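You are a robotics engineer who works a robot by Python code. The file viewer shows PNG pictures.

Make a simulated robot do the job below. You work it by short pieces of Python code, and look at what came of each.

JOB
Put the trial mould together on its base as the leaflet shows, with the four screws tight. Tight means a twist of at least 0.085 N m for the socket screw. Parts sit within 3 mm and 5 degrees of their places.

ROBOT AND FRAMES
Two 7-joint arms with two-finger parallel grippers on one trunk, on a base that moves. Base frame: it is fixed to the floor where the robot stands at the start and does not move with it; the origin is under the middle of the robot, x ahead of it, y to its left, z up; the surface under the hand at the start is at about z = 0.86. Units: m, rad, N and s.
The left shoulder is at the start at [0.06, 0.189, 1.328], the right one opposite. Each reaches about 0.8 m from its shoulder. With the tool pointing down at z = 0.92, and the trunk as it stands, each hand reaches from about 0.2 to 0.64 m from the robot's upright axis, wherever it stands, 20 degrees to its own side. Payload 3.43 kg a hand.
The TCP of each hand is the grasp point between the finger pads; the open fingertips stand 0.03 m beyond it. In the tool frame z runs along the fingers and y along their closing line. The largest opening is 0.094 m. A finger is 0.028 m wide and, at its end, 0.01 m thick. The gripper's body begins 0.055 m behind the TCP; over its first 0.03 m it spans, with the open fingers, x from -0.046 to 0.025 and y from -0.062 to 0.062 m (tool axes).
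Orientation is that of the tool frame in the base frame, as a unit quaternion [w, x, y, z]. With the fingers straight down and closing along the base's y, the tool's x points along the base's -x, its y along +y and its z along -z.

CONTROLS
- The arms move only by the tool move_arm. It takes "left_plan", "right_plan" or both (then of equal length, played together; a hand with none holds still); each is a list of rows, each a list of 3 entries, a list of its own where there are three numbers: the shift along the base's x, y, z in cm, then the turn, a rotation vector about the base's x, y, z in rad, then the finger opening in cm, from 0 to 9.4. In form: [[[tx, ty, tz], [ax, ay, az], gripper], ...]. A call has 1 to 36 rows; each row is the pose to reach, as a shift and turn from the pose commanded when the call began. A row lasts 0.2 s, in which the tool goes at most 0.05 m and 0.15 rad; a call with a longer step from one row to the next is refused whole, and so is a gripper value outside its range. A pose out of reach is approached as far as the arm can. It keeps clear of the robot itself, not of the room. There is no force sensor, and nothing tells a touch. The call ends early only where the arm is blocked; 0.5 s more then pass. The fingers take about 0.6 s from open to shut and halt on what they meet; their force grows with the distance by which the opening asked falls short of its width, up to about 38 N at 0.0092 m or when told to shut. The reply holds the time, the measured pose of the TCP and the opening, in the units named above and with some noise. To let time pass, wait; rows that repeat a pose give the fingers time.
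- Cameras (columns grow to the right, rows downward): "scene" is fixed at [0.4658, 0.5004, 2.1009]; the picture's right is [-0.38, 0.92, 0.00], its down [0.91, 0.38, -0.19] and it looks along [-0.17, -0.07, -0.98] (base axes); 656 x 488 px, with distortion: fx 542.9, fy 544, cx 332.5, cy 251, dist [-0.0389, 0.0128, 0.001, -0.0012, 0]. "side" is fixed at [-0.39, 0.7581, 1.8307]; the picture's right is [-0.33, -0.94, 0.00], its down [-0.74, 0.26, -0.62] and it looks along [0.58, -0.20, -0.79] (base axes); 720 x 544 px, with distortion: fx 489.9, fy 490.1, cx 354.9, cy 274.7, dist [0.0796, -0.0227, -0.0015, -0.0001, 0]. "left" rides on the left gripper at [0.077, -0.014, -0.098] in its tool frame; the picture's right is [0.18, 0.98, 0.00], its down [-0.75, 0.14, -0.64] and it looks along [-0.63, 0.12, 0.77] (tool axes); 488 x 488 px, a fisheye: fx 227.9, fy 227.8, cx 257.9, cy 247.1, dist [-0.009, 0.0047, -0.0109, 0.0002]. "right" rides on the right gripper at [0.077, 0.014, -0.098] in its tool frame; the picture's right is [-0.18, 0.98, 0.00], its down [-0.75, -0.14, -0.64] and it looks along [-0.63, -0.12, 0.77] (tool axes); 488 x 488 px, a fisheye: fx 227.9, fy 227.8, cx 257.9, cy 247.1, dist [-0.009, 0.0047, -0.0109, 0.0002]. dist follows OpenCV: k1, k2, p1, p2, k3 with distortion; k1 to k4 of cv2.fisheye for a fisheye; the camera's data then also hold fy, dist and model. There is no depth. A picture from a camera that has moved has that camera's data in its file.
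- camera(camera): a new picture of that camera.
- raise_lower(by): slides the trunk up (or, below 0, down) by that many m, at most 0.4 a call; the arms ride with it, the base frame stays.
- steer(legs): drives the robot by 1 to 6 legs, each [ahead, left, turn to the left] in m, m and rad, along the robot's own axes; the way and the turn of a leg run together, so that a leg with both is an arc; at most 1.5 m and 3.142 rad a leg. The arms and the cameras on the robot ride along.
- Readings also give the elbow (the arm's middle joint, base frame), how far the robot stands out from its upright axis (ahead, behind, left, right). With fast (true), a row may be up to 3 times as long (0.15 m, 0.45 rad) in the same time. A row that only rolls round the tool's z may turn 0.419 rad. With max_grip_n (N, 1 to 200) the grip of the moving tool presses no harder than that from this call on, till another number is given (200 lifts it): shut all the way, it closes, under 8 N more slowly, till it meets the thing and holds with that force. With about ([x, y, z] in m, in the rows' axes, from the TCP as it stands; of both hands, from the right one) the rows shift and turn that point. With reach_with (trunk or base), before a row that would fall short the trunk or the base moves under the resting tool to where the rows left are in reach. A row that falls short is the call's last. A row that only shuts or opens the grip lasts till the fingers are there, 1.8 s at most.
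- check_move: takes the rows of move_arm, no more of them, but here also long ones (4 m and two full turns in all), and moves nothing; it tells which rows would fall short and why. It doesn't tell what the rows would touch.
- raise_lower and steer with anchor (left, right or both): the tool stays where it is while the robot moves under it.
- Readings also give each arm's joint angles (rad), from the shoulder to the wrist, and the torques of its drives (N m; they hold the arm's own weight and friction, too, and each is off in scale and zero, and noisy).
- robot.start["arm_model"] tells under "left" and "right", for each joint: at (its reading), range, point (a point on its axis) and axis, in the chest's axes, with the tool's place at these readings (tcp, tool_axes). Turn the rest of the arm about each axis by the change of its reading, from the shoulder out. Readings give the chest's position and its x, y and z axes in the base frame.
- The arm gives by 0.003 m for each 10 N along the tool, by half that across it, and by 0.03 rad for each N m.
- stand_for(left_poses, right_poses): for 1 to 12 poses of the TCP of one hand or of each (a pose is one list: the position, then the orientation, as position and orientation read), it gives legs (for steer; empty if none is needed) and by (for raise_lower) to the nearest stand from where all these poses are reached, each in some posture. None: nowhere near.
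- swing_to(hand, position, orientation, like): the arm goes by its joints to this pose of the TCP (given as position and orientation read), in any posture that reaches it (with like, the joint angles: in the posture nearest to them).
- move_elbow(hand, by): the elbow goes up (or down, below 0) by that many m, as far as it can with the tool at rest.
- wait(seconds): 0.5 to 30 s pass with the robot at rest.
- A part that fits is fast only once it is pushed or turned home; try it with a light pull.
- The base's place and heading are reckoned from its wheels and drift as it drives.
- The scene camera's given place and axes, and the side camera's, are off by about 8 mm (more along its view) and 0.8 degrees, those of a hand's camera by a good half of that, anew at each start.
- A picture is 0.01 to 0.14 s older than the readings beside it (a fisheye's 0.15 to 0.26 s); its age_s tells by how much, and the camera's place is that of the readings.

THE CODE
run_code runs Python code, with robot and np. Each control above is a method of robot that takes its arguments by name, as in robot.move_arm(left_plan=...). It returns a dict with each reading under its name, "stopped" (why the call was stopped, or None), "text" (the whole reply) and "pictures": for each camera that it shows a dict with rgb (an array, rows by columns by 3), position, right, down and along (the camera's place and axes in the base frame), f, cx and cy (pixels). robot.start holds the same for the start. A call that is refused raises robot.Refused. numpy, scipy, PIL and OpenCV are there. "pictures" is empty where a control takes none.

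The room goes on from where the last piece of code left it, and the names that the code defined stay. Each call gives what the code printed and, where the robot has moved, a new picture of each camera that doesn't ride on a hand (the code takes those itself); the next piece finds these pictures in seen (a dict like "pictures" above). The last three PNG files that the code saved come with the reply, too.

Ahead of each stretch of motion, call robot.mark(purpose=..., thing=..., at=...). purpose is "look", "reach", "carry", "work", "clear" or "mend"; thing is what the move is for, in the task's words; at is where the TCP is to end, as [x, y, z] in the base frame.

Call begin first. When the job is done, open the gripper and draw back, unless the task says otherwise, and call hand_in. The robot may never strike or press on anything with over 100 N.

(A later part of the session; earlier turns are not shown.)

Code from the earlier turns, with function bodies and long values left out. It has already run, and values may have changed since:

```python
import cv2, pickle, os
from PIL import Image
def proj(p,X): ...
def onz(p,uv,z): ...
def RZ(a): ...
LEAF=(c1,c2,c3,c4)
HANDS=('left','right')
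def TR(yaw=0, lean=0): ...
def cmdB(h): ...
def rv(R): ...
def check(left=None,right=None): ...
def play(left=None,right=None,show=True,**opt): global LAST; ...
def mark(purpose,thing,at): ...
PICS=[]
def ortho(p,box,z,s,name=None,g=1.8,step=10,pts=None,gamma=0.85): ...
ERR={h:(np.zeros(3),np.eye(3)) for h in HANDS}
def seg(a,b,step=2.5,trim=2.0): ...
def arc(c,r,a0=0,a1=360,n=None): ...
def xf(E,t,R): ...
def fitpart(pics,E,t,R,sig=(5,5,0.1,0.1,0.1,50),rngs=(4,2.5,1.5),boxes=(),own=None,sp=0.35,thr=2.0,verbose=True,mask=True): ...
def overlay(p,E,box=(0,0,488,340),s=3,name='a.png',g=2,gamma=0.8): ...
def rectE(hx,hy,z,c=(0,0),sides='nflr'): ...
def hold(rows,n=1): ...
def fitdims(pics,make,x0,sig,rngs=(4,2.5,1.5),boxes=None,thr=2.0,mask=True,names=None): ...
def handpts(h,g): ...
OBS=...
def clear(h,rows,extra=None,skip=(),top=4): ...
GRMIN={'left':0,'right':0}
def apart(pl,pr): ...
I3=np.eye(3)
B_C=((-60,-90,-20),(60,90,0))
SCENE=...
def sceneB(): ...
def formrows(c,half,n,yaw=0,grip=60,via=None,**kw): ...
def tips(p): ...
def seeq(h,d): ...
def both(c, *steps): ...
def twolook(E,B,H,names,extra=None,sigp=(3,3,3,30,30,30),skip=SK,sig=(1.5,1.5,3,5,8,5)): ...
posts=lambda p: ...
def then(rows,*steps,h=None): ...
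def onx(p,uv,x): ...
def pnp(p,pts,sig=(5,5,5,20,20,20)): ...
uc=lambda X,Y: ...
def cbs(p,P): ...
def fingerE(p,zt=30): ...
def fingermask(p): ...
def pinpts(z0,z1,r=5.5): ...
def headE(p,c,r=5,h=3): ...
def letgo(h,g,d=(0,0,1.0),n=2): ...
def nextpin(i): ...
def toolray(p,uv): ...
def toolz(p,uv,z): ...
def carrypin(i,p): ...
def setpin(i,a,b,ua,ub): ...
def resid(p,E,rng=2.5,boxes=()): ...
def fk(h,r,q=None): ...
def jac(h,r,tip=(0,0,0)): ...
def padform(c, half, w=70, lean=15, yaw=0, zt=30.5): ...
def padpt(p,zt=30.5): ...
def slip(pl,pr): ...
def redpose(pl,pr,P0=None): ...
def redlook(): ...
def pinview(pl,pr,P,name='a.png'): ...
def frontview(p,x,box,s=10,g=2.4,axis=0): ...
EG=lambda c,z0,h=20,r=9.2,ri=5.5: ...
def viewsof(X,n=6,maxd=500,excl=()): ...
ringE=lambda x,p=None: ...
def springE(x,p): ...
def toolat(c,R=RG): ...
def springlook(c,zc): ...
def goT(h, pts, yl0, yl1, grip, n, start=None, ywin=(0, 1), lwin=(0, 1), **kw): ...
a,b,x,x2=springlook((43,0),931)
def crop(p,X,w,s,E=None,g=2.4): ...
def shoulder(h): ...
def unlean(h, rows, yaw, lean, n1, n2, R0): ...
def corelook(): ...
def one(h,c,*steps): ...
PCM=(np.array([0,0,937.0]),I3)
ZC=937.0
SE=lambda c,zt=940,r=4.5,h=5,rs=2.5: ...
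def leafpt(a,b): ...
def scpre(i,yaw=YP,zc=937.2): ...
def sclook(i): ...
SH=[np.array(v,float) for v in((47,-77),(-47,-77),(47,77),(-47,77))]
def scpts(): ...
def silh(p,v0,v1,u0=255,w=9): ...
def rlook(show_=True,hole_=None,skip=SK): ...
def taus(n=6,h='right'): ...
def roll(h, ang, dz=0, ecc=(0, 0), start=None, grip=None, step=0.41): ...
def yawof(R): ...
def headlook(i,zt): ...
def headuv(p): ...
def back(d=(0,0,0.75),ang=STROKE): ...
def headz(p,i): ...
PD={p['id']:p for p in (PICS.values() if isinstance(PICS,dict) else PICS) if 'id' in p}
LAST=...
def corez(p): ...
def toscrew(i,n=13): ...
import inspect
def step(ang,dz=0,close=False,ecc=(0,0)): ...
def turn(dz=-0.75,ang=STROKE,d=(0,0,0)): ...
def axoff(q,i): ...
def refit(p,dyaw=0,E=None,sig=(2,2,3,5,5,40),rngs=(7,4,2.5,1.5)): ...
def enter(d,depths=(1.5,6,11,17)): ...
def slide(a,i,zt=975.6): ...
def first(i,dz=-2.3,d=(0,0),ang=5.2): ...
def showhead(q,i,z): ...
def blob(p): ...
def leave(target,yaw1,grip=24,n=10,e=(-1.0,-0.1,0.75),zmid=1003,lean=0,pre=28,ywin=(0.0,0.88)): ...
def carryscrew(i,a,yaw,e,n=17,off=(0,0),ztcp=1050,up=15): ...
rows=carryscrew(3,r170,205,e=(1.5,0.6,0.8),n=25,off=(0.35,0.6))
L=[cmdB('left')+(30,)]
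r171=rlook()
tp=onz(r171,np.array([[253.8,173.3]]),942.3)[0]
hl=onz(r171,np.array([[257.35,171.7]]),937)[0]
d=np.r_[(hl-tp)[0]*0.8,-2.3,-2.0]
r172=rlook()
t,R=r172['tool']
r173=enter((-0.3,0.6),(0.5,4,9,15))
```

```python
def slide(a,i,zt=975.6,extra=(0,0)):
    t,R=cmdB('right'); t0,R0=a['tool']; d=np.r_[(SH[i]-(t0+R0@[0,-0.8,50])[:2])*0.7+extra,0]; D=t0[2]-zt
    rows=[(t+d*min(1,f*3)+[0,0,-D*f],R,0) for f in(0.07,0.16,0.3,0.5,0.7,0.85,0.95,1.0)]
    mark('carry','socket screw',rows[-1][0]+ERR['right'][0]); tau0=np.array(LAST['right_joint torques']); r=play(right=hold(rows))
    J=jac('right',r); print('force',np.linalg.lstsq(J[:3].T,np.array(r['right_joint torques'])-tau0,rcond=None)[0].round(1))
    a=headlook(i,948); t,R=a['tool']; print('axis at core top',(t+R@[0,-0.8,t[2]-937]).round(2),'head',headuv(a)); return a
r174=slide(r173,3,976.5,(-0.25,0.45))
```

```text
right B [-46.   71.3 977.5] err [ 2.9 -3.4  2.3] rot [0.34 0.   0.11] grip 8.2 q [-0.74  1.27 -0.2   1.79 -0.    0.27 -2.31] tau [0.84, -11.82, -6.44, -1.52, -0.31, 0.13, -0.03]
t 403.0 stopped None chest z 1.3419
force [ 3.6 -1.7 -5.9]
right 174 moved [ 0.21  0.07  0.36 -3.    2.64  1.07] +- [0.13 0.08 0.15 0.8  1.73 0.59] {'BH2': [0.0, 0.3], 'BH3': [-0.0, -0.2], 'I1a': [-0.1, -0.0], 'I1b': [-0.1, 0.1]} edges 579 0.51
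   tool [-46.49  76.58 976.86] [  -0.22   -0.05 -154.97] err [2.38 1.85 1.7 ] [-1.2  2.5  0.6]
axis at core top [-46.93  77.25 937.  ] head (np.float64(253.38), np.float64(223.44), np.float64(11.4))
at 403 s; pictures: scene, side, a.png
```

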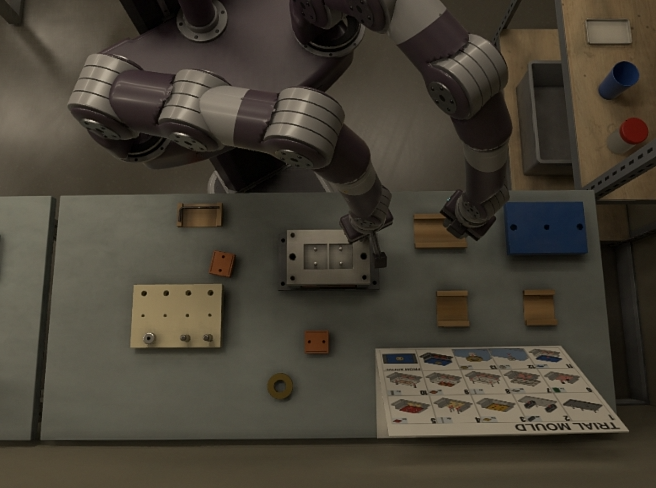

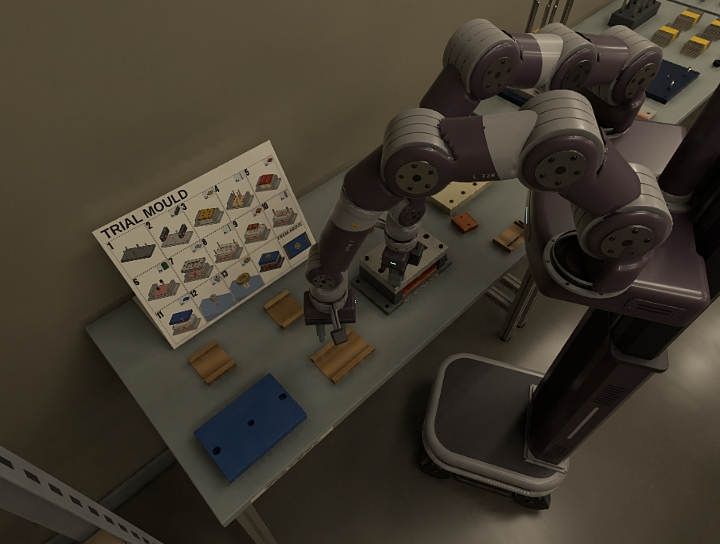

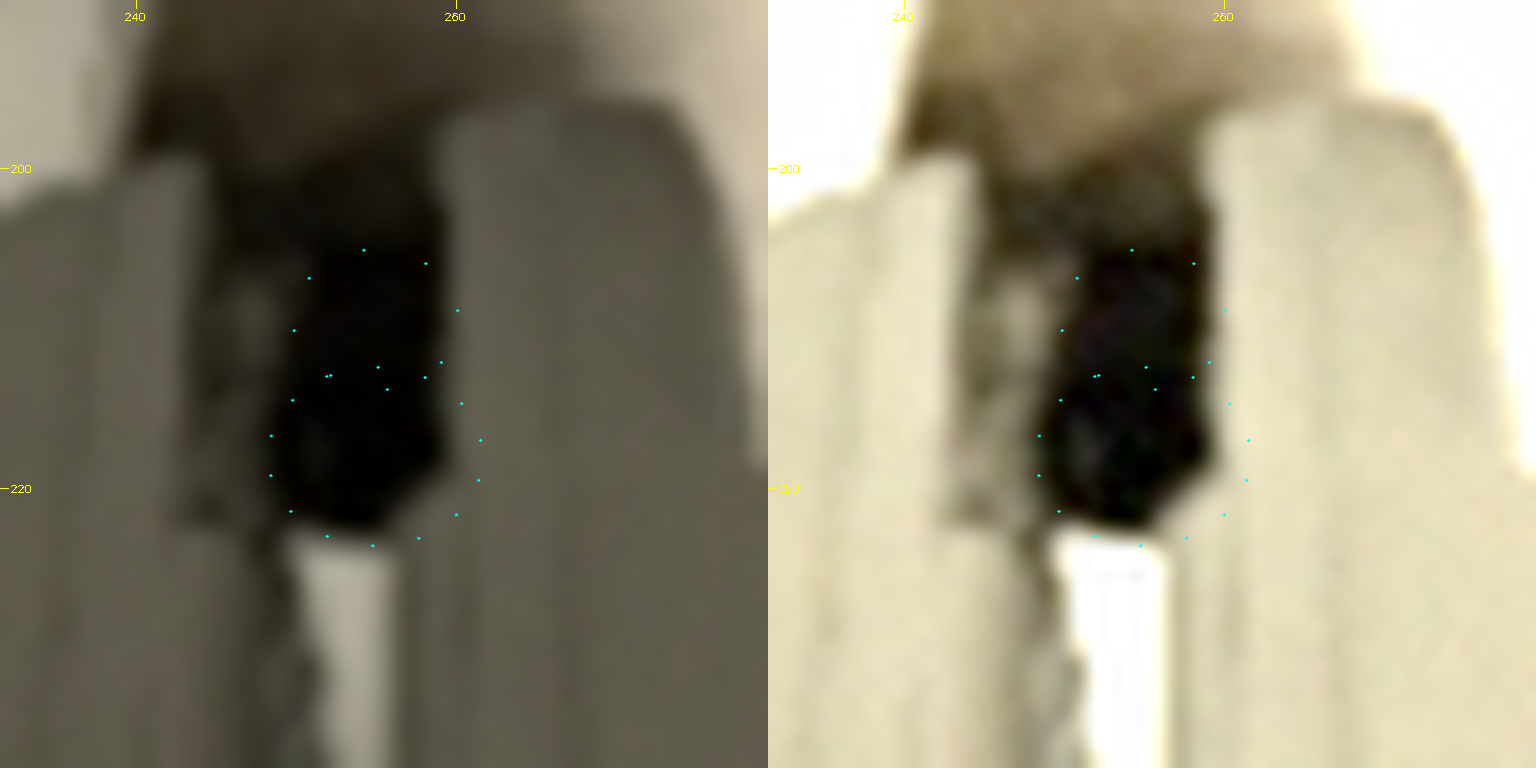

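```python
def first(i,dz=-2.3,d=(0,0),ang=5.2,dzb=0.4):
    t,R=cmdB('right'); s=(t+[d[0],d[1],dz],R,0); mark('work','socket screw',np.r_[SH[i],973])
    r=play(right=[s]+roll('right',ang,-0.6,(1.1,0.1),start=s),show=False); print(r['right_joint torques'],r['right_joint angles'],r['right_gripper_width'],r['right_position'],r['time_s'])
    t,R=cmdB('right'); e_=R@np.array([1.1,0.1,0]); e_[2]=0
    p=back(d=e_+[0,0,dzb]); q=headz(p,i); print('axis off',axoff(q,i).round(2),LAST['right_joint angles'],LAST['right_position'],'blob',blob(p)); return q
ERR['right']=(np.array([2.0,1.7,0.8]),I3)
q=first(3,dz=-0.2,ang=5.18,dzb=-2.0); showhead(q,3,947)
```

```text
[-0.79, -12.5, -6.06, -0.36, -0.11, 0.58, -0.06] [-0.735, 1.183, -0.017, 1.7, 0.007, 0.264, 2.854] 0.0082 [0.2185, 0.4597, 0.9762] 406.6
 back: tau7 -0.03 head (np.float64(253.56), np.float64(226.06), np.float64(14.0)) err [ 4.1 -4.1 -0.3] chest 1.3418
   head top z 945.3 u off -0.57 tool [-45.7   76.75 971.92] -127.5
axis off [-0.09 -0.65] [-0.735, 1.119, 0.134, 1.597, 0.005, 0.283, -2.869] [0.2186, 0.4596, 0.9721] blob 18.88
at 410 s; pictures: scene, side, a.png
```

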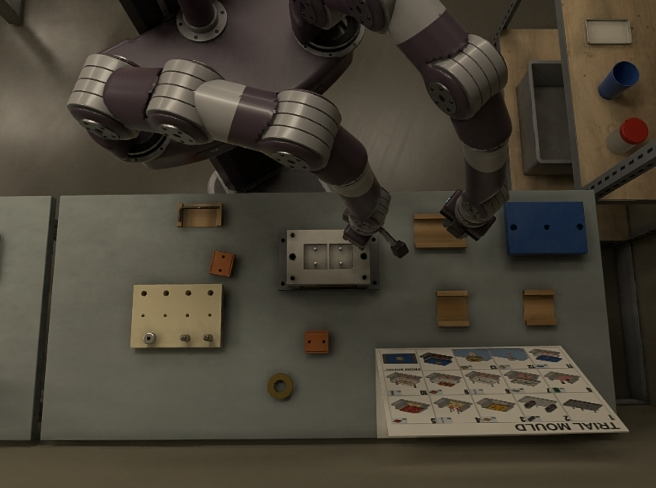

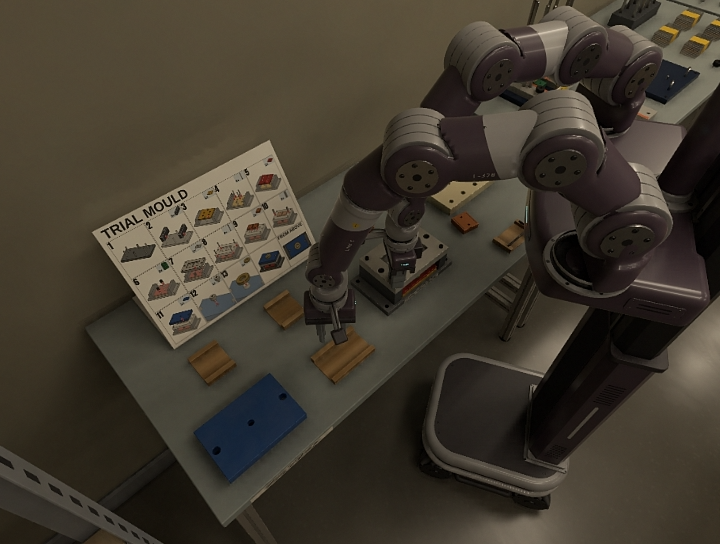

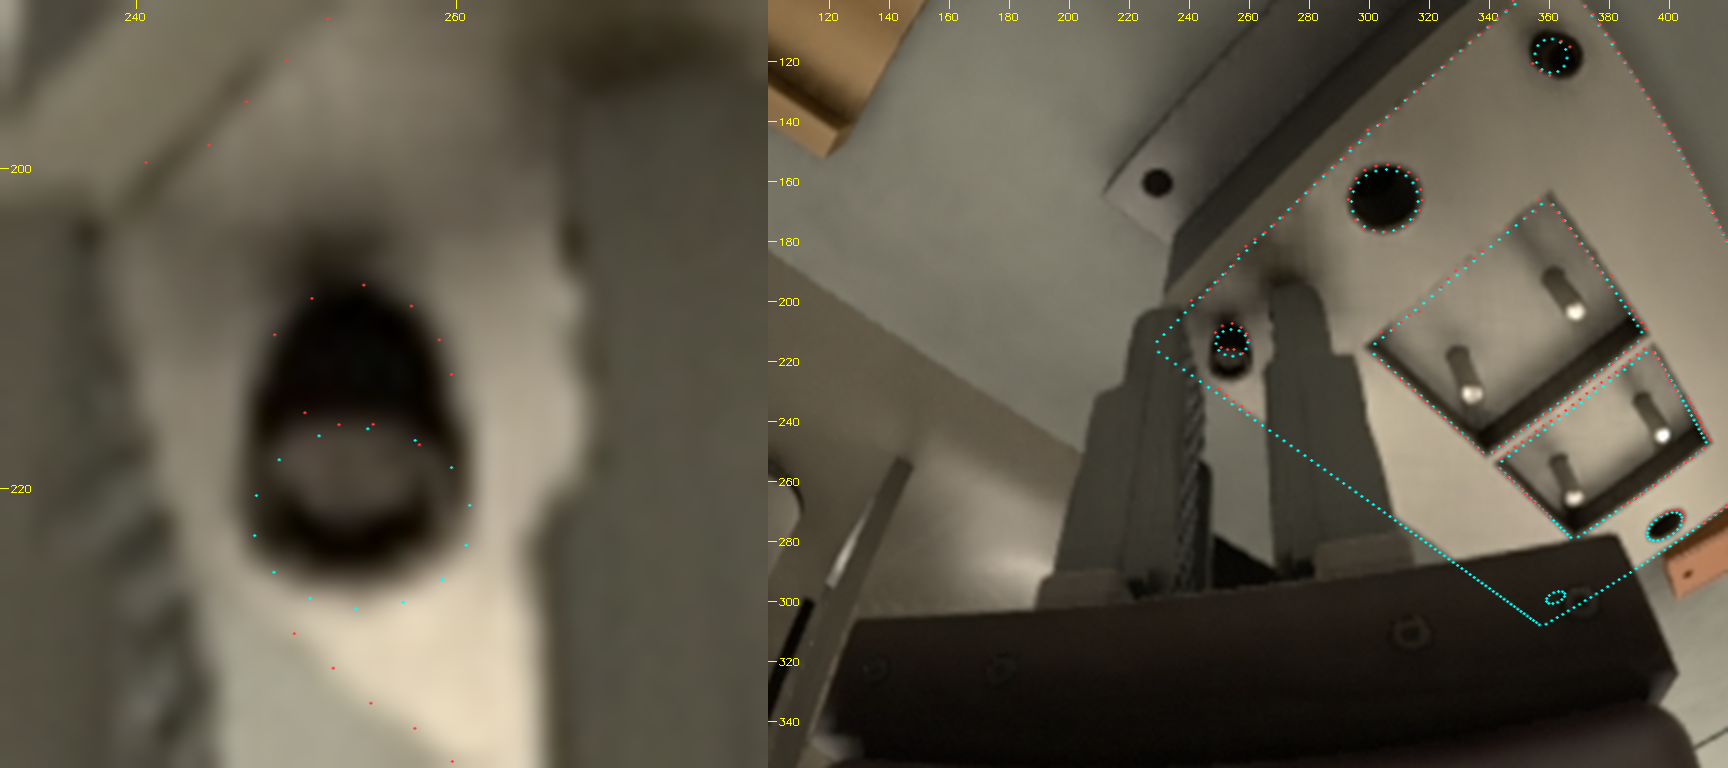

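```python
o=np.clip(axoff(q,3),-0.8,0.8)
for k in range(3):
    turn(d=(-0.5*o[0],-0.5*o[1],0.8 if k==0 else 0)); print('   z',LAST['right_position'][2]); p=back(); q=headz(p,3); o=np.clip(axoff(q,3),-0.8,0.8); print('   axis off',o.round(2),'z',LAST['right_position'][2],'blob',blob(p))
showhead(q,3,944)
```

```text
turned: tau [-1.71, -14.41, -8.99, -2.37, -0.12, 0.18, -0.06] grip 8.6 q [-0.01  0.3   2.87] t 414.3 None
   z 0.9736
 back: tau7 0.0 head (np.float64(253.44), np.float64(224.81), np.float64(13.2)) err [ 3.3 -4.  -0.2] chest 1.3418
   head top z 944.15 u off -0.95 tool [-45.41  77.26 973.02] -125.5
   axis off [ 0.21 -0.16] z 0.973 blob 18.12
 turned: tau [0.08, -13.07, -7.93, -2.05, -0.39, 0.21, -0.02] grip 8.3 q [0.   0.33 2.86] t 422.1 None
   z 0.9735
 back: tau7 0.02 head (np.float64(254.5), np.float64(224.31), np.float64(13.1)) err [ 4.  -4.8  1.3] chest 1.3418
   head top z 943.3 u off -0.63 tool [-45.61  77.71 973.01] -127.5
   axis off [0.01 0.32] z 0.9745 blob 16.38
 turned: tau [-1.44, -12.18, -7.21, -1.56, -0.18, 0.24, 0.0] grip 8.6 q [0.   0.35 2.86] t 429.8 None
   z 0.9752
 back: tau7 -0.05 head (np.float64(253.75), np.float64(223.69), np.float64(13.4)) err [ 4.  -4.2  2.3] chest 1.3418
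   head top z 941.95 u off -0.7 tool [-45.57  77.14 971.88] -123.8
   axis off [ 0.05 -0.26] z 0.9755 blob 16.38
at 434 s; pictures: scene, side, a.png
```

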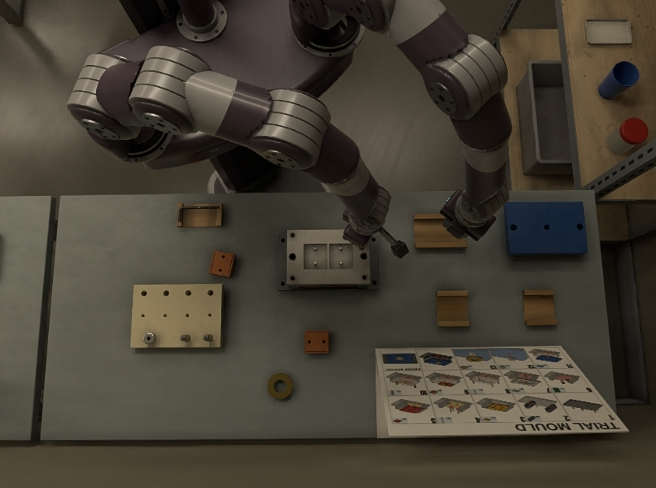

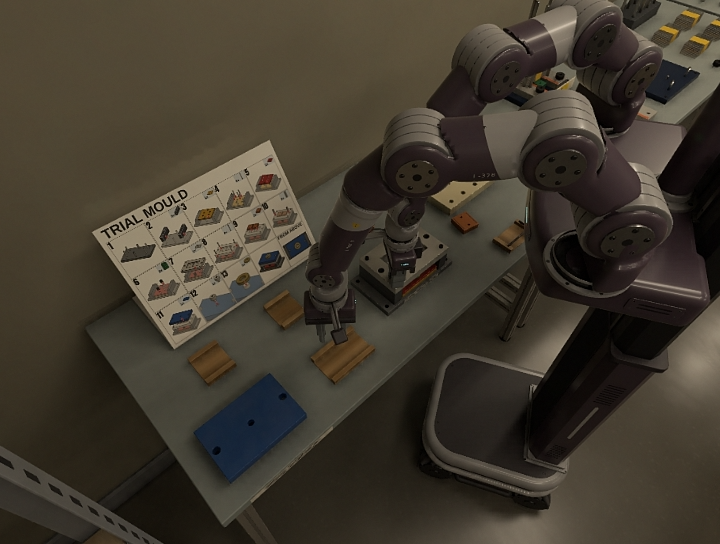

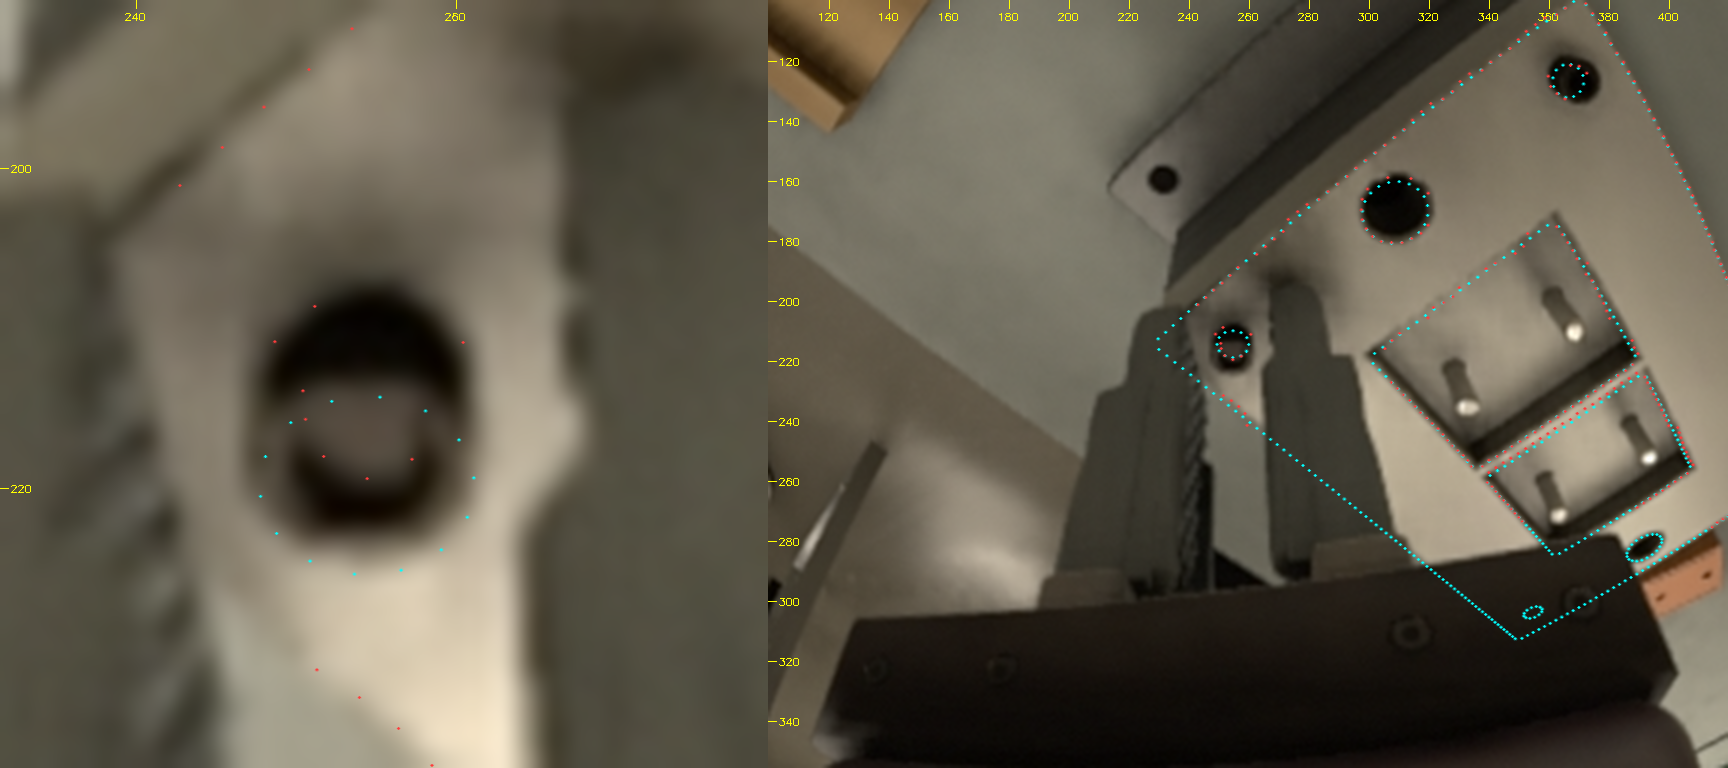

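```python
for k in range(2):
    turn(d=(0,0,-0.4)); print('   z',LAST['right_position'][2]); p=back(); print('   z',LAST['right_position'][2],'blob',blob(p))
q=headz(p,3); showhead(q,3,942)
```

```text
turned: tau [0.15, -12.8, -8.34, -2.25, -0.2, 0.31, -0.04] grip 8.4 q [-0.    0.35  2.87] t 437.7 None
   z 0.9732
 back: tau7 0.0 head (np.float64(253.75), np.float64(223.19), np.float64(13.4)) err [ 2.7 -4.7  1.4] chest 1.3418
   z 0.9742 blob 15.75
 turned: tau [0.14, -13.36, -9.1, -3.01, -0.26, -0.19, 0.03] grip 8.5 q [-0.01  0.34  2.87] t 445.5 None
   z 0.9728
 back: tau7 -0.01 head (np.float64(253.5), np.float64(223.06), np.float64(12.6)) err [ 4.  -4.4  1.6] chest 1.3471
   z 0.974 blob 15.62
   head top z 941.5 u off -0.56 tool [-45.35  77.11 972.29] -123.4
at 450 s; pictures: scene, side, a.png
```

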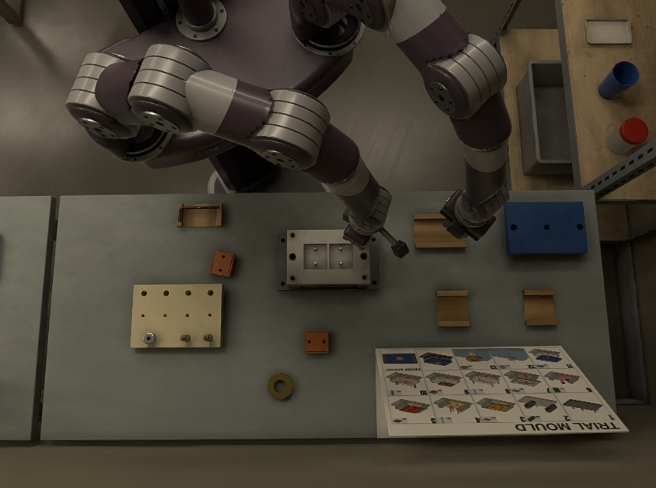

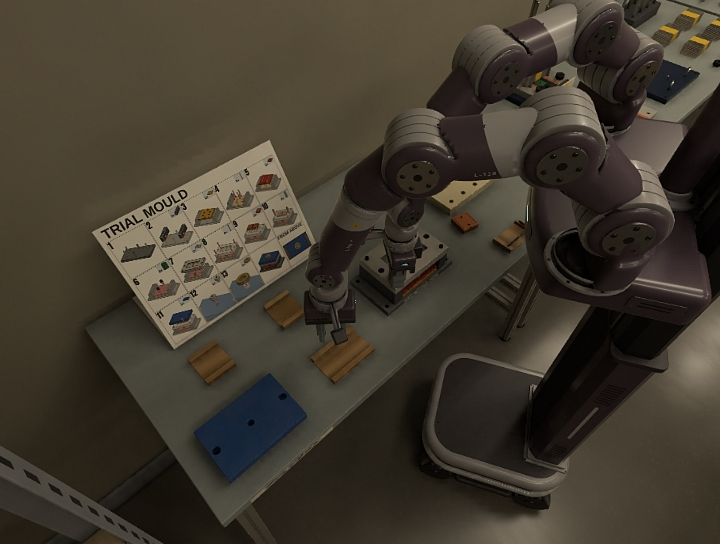

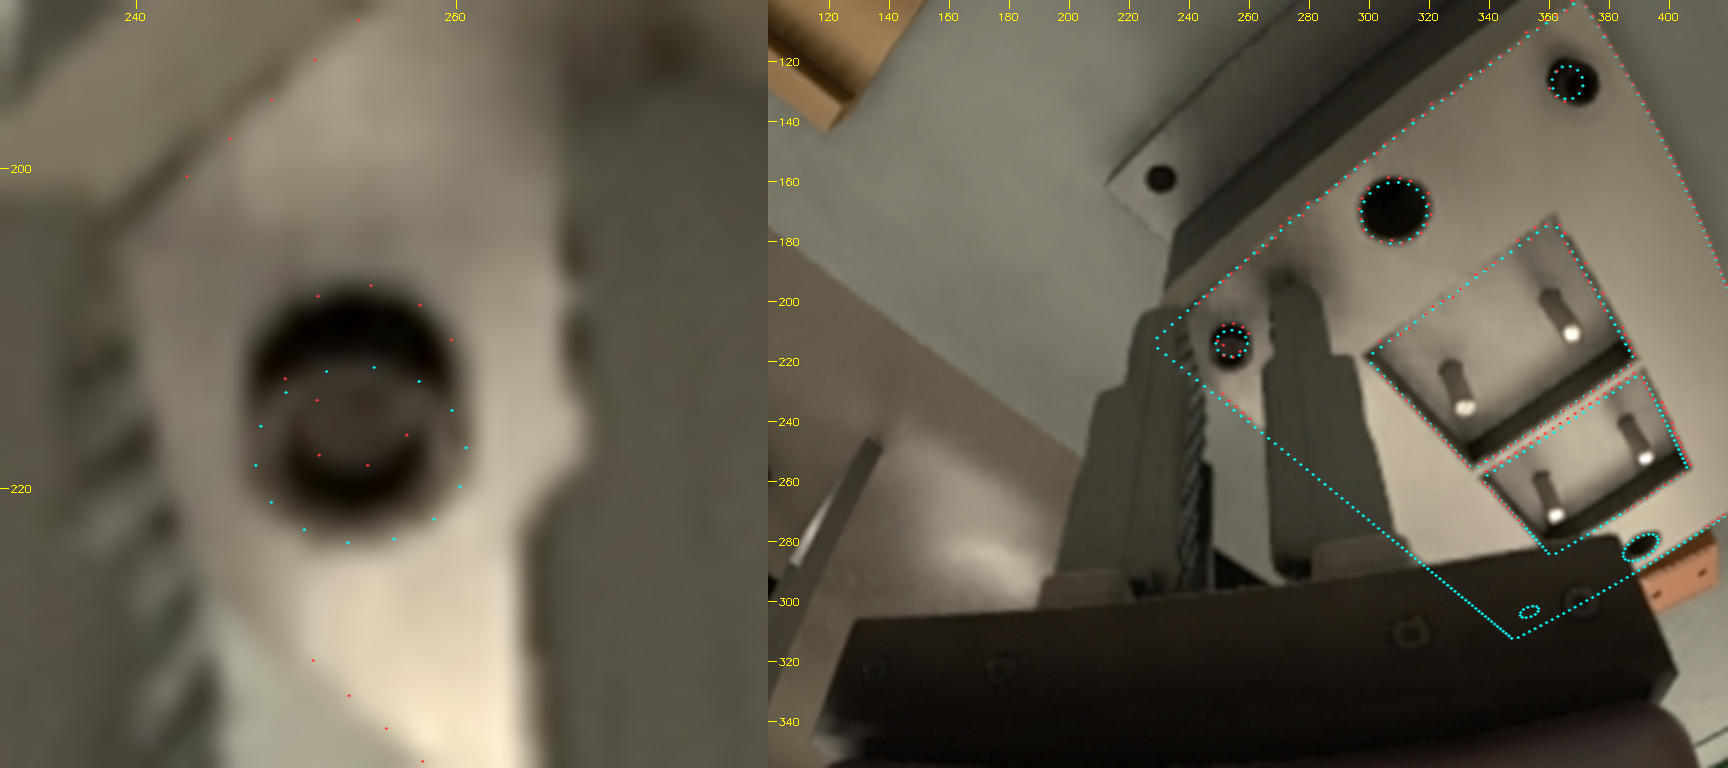

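```python
turn(dz=-0.3,ang=5.0,d=(0,0,-0.3))
T4=[]
for k in range(7):
    T4.append(step(0.1))
    if T4[-1]>0.11: break
print(np.mean(T4)+0.015)
```

```text
turned: tau [-1.19, -13.06, -7.03, -1.13, -0.12, 0.56, 0.05] grip 8.4 q [0.02 0.35 2.12] t 453.3 None
 step 0.10: tau [0.14, 0.13, 0.06] q [0.01 0.36 2.22] grip 8.40 lag deg 0.45 t 453.7
 step 0.10: tau [-0.04, 0.31, 0.08] q [0.01 0.35 2.33] grip 8.40 lag deg 0.16 t 454.3
 step 0.10: tau [0.02, 0.28, 0.13] q [0.   0.35 2.44] grip 9.00 lag deg 0.27 t 454.8
0.10500000000000001
at 455 s; pictures: scene, side
```

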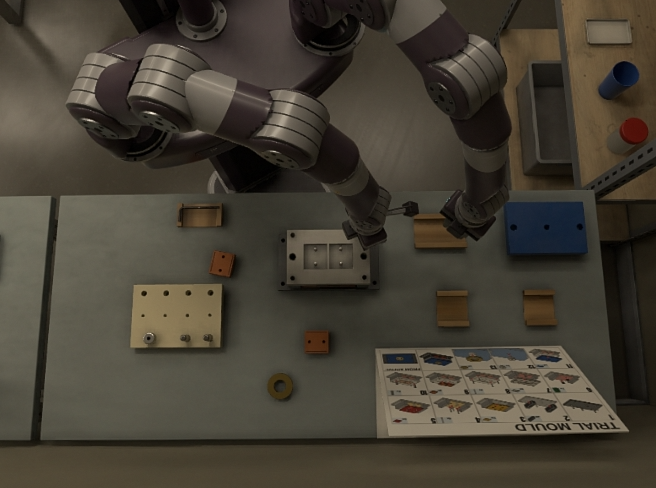

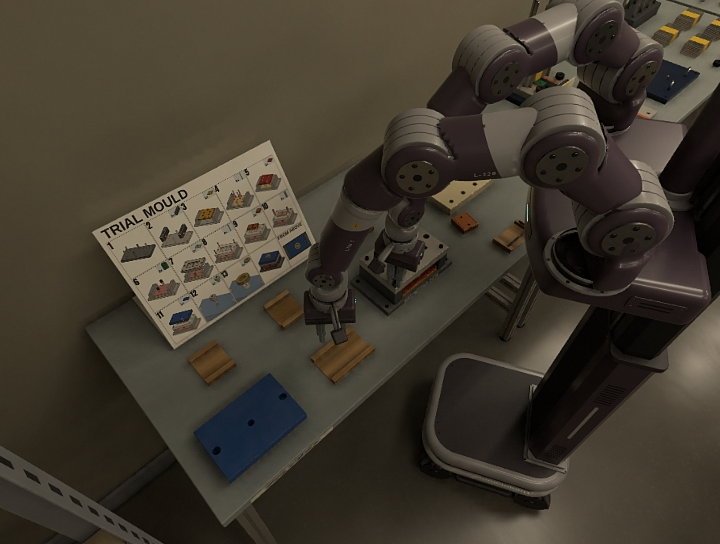

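```python
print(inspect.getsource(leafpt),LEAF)
def leafview(p,y0,y1,s0,s1,sc=6,g=2.2):
    W=int((y1-y0)*sc); H=int((s1-s0)*sc); yy,ss=np.meshgrid(y1-(np.arange(W)+.5)/sc,s1-(np.arange(H)+.5)/sc)
    a=np.arctan(0.571); X=np.stack([195+ss.ravel()*np.sin(a),yy.ravel(),860+ss.ravel()*np.cos(a)],1)
    uv=proj(p,X).reshape(H,W,2).astype(np.float32); im=cv2.remap(p['img'].astype(np.float32),uv[...,0],uv[...,1],cv2.INTER_CUBIC)
    return (np.clip(im*g/255,0,1)**0.9*255).astype(np.uint8)
for p in PICS:
    if 'id' in p: PD.setdefault(p['id'],p)
for nm,X in(('9',[270,230,990]),('9b',[250,230,960]),('I2',[180,-28,872]),('I1',[2,-244,872])): print(nm,viewsof(np.array(X,float),8))
```

```text
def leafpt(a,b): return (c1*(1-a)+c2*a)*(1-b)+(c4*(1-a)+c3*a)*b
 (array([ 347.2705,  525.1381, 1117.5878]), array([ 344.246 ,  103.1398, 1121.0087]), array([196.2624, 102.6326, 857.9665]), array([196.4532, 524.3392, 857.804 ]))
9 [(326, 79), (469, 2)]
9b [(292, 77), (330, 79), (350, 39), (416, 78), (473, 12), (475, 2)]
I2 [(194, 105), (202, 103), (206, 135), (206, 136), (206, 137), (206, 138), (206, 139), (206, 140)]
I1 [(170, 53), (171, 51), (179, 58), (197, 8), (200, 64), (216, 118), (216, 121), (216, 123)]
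at 455 s; pictures: none, as the robot has not moved
```

```python
best=[]
for i,p in PD.items():
    if p['cam'] in HANDS and 'Cc' in p:
        X=np.array([[260,y,960] for y in(130,310,490)]+[[320,310,1070]],float); u=proj(p,X)
        ok=np.all(np.linalg.norm(u-[258,247],axis=1)<225) and np.all(u[:,1]<300)
        if ok: best.append((round(np.linalg.norm(X[1]-p['Cc'])),i,p['cam']))
print(sorted(best)[:10])
def leafview(p,a0=0,a1=1,b0=0,b1=1,W=1500,g=2.2):
    H=int(W*(b1-b0)*302/((a1-a0)*422)); aa,bb=np.meshgrid(a0+(a1-a0)*(np.arange(W)+.5)/W,b0+(b1-b0)*(np.arange(H)+.5)/H); a=aa.reshape(-1,1); b=bb.reshape(-1,1); c1,c2,c3,c4=LEAF
    X=(c1*(1-a)+c2*a)*(1-b)+(c4*(1-a)+c3*a)*b
    uv=proj(p,X).reshape(H,W,2).astype(np.float32); im=cv2.remap(p['img'].astype(np.float32),uv[...,0],uv[...,1],cv2.INTER_CUBIC)
    return (np.clip(im*g/255,0,1)**0.9*255).astype(np.uint8)
Image.fromarray(leafview(PD[79],g=1.5)).save('a.png')
Image.fromarray(np.hstack([ortho(PD[105],(140,220,-68,12),872,9),ortho(PD[53],(-38,42,-284,-204),872,9)])).save('b.png')
```

```text
[]
at 455 s; pictures: a.png, b.png
```

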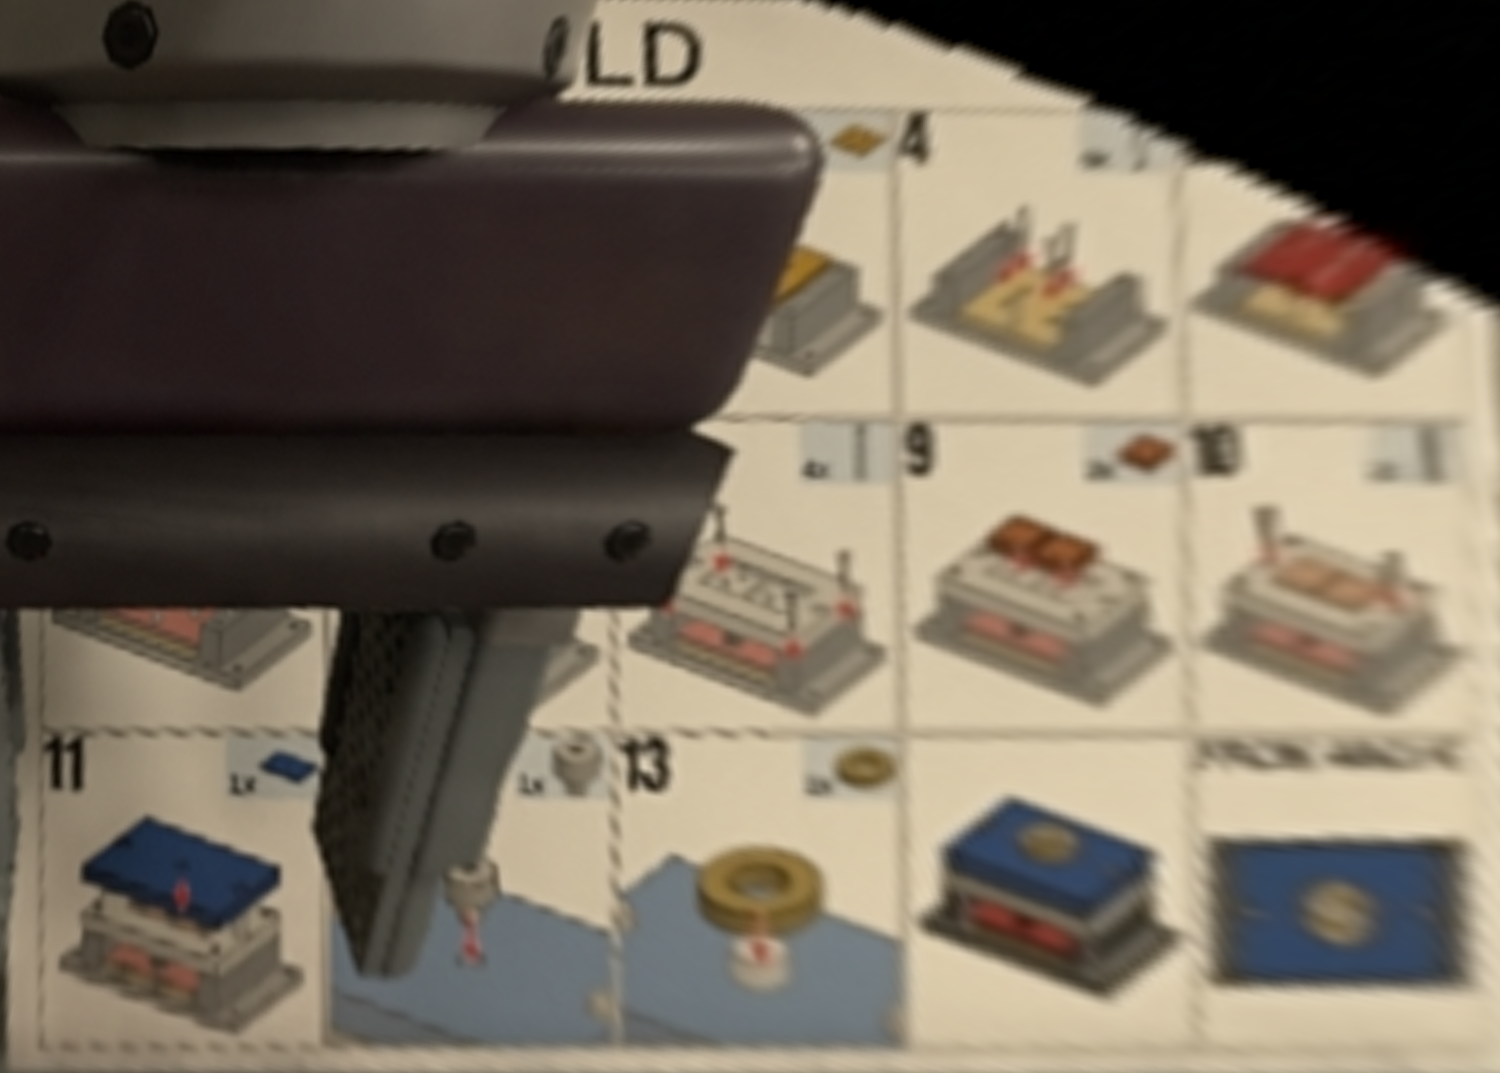

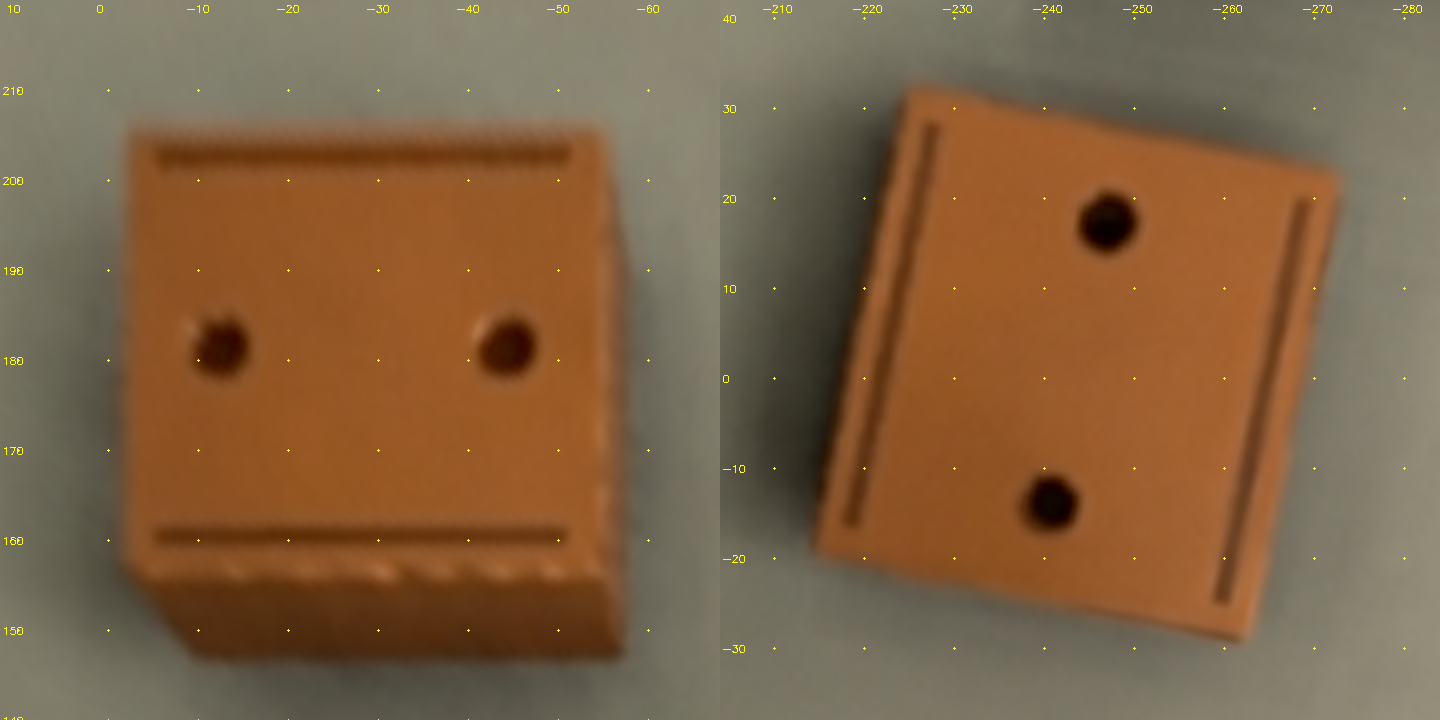

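```python
def insE(hx=26.5,hy=24.5,h=14,a=16,r=3.1,bottom=True):
    E=[rectE(hx,hy,0),arc((a,0,0),r,n=12),arc((-a,0,0),r,n=12)]
    if bottom: E+=[rectE(hx,hy,-h)]+[seg((s*hx,t*hy,-1),(s*hx,t*hy,-h+1)) for s in(-1,1) for t in(-1,1)]
    return np.vstack(E)
print(SCENE['ins2'][0],SCENE['ins2'][2],B_C,PCM)
def fitins(ids,x0):
    ps=[PD[i] for i in ids]
    mk=lambda x,p: xf(insE(x[4],x[5],x[2]-857.2,x[6]),np.array([x[0],x[1],x[2]]),RZ(np.radians(x[3])))
    bx=lambda x,p: sceneB()[:0]+[(np.array(x[:3]),RZ(np.radians(x[3])),np.array([-x[4],-x[5],857.2-x[2]]),np.array([x[4],x[5],0]))]
    return fitdims(ps,mk,x0,(2,2,1,3,1,1,0.3),boxes=bx)
print(viewsof(np.array([2,-244,872.]),30)); print(viewsof(np.array([180,-28,872.]),30))
```

```text
(array([180.3, -28.5, 872. ]), array([[ 0.0087, -1.    ,  0.    ],
       [ 1.    ,  0.0087,  0.    ],
       [ 0.    ,  0.    ,  1.    ]])) ((-26.5, -24.5, -14), (26.5, 24.5, 0)) ((-60, -90, -20), (60, 90, 0)) (array([  0.,   0., 937.]), array([[1., 0., 0.],
       [0., 1., 0.],
       [0., 0., 1.]]))
[(170, 53), (171, 51), (179, 58), (197, 8), (200, 64), (216, 118), (216, 121), (216, 123), (216, 125), (217, 126), (230, 12), (231, 70), (243, 145), (248, 23), (262, 151), (262, 152), (266, 150), (273, 21), (274, 26), (275, 19), (276, 133), (276, 159), (277, 132), (284, 15), (292, 153), (292, 154), (292, 155), (292, 156), (292, 157), (292, 158)]
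[(194, 105), (202, 103), (206, 135), (206, 136), (206, 137), (206, 138), (206, 139), (206, 140), (213, 101), (215, 134), (216, 27), (218, 133), (220, 132), (237, 163), (243, 77), (248, 99), (257, 41), (257, 164), (257, 168), (257, 169), (258, 165), (258, 166), (258, 167), (260, 97), (272, 39), (272, 95), (274, 8), (277, 131), (280, 143), (284, 144)]
at 455 s; pictures: none, as the robot has not moved
```

```python
x1=fitins([53,51,58,64,118,121,145,150],[2.3,-244,871.5,-11.7,26.5,24.5,16])
x2=fitins([105,103,101,134,133,132,163],[180.3,-28.5,871.5,90.5,26.5,24.5,16])
def iE(x): return xf(insE(x[4],x[5],x[2]-857.2,x[6]),np.array(x[:3]),RZ(np.radians(x[3])))
Image.fromarray(np.vstack([np.hstack([crop(PD[i],x1[:3],45,5,iE(x1),g=1.6) for i in(53,58,118,145)]),np.hstack([crop(PD[i],x2[:3],45,5,iE(x2),g=1.6) for i in(105,134,132,163)])])).save('a.png')
```

```text
dims [   2.22 -243.81  871.92  -11.56   26.61   24.79   15.97] +- [0.04 0.03 0.1  0.1  0.05 0.04 0.07] n [102, 102, 130, 130, 130, 130, 152, 130] med 0.25
Traceback (most recent call last):
  File "code189", line 2, in <module>
    x2=fitins([105,103,101,134,133,132,163],[180.3,-28.5,871.5,90.5,26.5,24.5,16])
  File "code188", line 10, in fitins
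    return fitdims(ps,mk,x0,(2,2,1,3,1,1,0.3),boxes=bx)
  File "code27", line 9, in fitdims
    s=least_squares(f,x); x=s.x
  File "code27", line 7, in f
    r=np.concatenate([((proj(p,make(x,p)[ok,:3])-q[ok])*nr[ok]).sum(1) for p,(ok,q,nr) in zip(pics,M) if ok.any()])
                               ~~~~~~~~~^^^^^^^
IndexError: boolean index did not match indexed array along axis 0; size of axis is 192 but size of corresponding boolean axis is 196
at 455 s; pictures: none, as the robot has not moved
```

```python
E_I=insE(26.6,24.7,14.5,16); B_I=((-26.6,-24.7,-14.5),(26.6,24.7,0))
PI1=(np.array([2.2,-243.8,871.9]),RZ(np.radians(-11.56)))
PI2=fitpart([PD[i] for i in(105,103,101,134,133,132,163)],E_I,np.array([180.3,-28.5,871.9]),RZ(np.radians(90.5)),sig=(3,3,0.5,0.1,0.1,50),own=B_I); print(PI2[0],np.degrees(rv(PI2[1])))
SCENE['ins1']=(PI1,E_I,B_I); SCENE['ins2']=(PI2,E_I,B_I)
Image.fromarray(np.vstack([np.hstack([crop(PD[i],PI1[0],45,5,xf(E_I,*PI1),g=1.6) for i in(53,58,118,145)]),np.hstack([crop(PD[i],PI2[0],45,5,xf(E_I,*PI2),g=1.6) for i in(105,134,132,163)])])).save('a.png')
OBS['head3']=([SH[3][0]-4.5,SH[3][1]-4.5,937],[SH[3][0]+4.5,SH[3][1]+4.5,942.5])
def inspose(P,yaw,depth=5.0): return P[0]+[0,0,34.5-depth]-TR(yaw)@[0,-0.8,0]
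ob=OBS.pop('ins1'); Y1=-101.56
print(inspose(PI1,Y1),yawof(cmdB('right')[1]))
```

```text
fit [ -0.13  -0.17   0.11   0.     0.   -16.86] +- [0.06 0.04 0.09 0.1  0.1  2.03] n [152, 153, 148, 125, 151, 151, 127] med 0.31
[180.169  -28.6745 872.0105] [ 0.0003  0.0001 89.5342]
[   2.9838 -243.9603  901.4   ] -67.72791048227187
at 455 s; pictures: a.png
```

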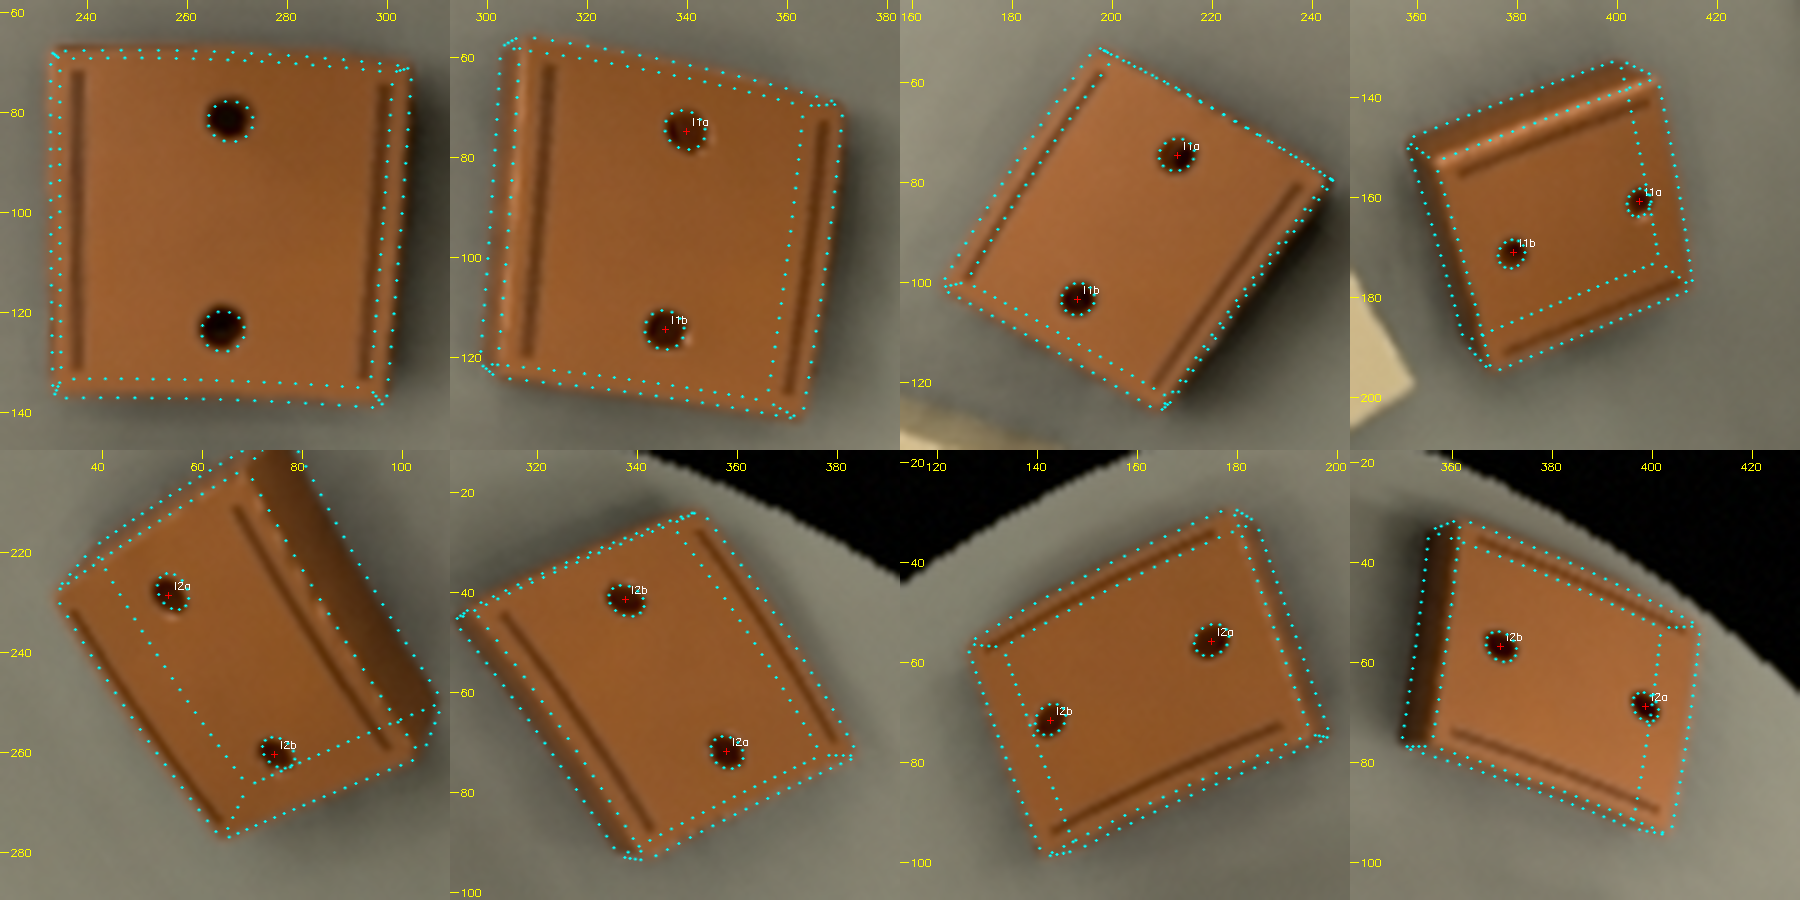

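```python
def leave(target,yaw1,grip=24,n=10,e=(-1.0,-0.1,0.75),zmid=1003,lean=0,pre=28,ywin=(0.0,0.88),via=(),gwin=(0.15,0.6),g0=20):
    t,R=cmdB('right'); q=LAST['right_joint angles']; ang=2*q[4] if abs(q[5])<0.03 else 0
    rows=[(t+[0,0,0.5],R,g0)]
    if abs(ang)>0.3:
        rr=roll('right',-ang,0,start=rows[-1]); m=len(rr); rows+=[(r_[0]+[0,0,0.45*(i+1)],r_[1],g0) for i,r_ in enumerate(rr)]
    ERR['right']=(np.array(e,float),I3); s=rows[-1]; y0=yawof(s[1]); y0+=360*np.round((yaw1-y0)/360); t=s[0]+ERR['right'][0]; target=np.array(target,float)
    print('yaw',y0,'->',yaw1)
    rows+=goT('right',[[t[0],t[1],zmid]]+list(via)+[target+[0,0,pre],target],(y0,0),(yaw1,lean),grip,n,start=s,rad=18,ywin=ywin,gwin=gwin)
    GRMIN['right']=20; clear('right',rows[2:],top=5); check(right=rows); return rows
eY=lambda yaw: np.array([0.9,0.7,0.8])+RZ(np.radians(yaw))@[-1.1,0.9,0]
print(eY(Y1))
rows=leave(inspose(PI1,Y1),Y1,grip=61,n=16,e=eY(Y1)+[-0.3,-1.0,0],zmid=1000,pre=40,via=[[-10,-150,995]],ywin=(0.05,0.75))
```

```text
[2.0022 1.5973 0.8   ]
yaw -67.72791048227187 -> -101.56
max step 34.8 0.066
right 15 rows; nearest: [('head3', (3.8, 0)), ('rack', (4.3, 12)), ('core', (4.6, 0)), ('table', (8.9, 14)), ('ejpins', (18.8, 5))]
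every row is in reach
at 455 s; pictures: scene, side
```

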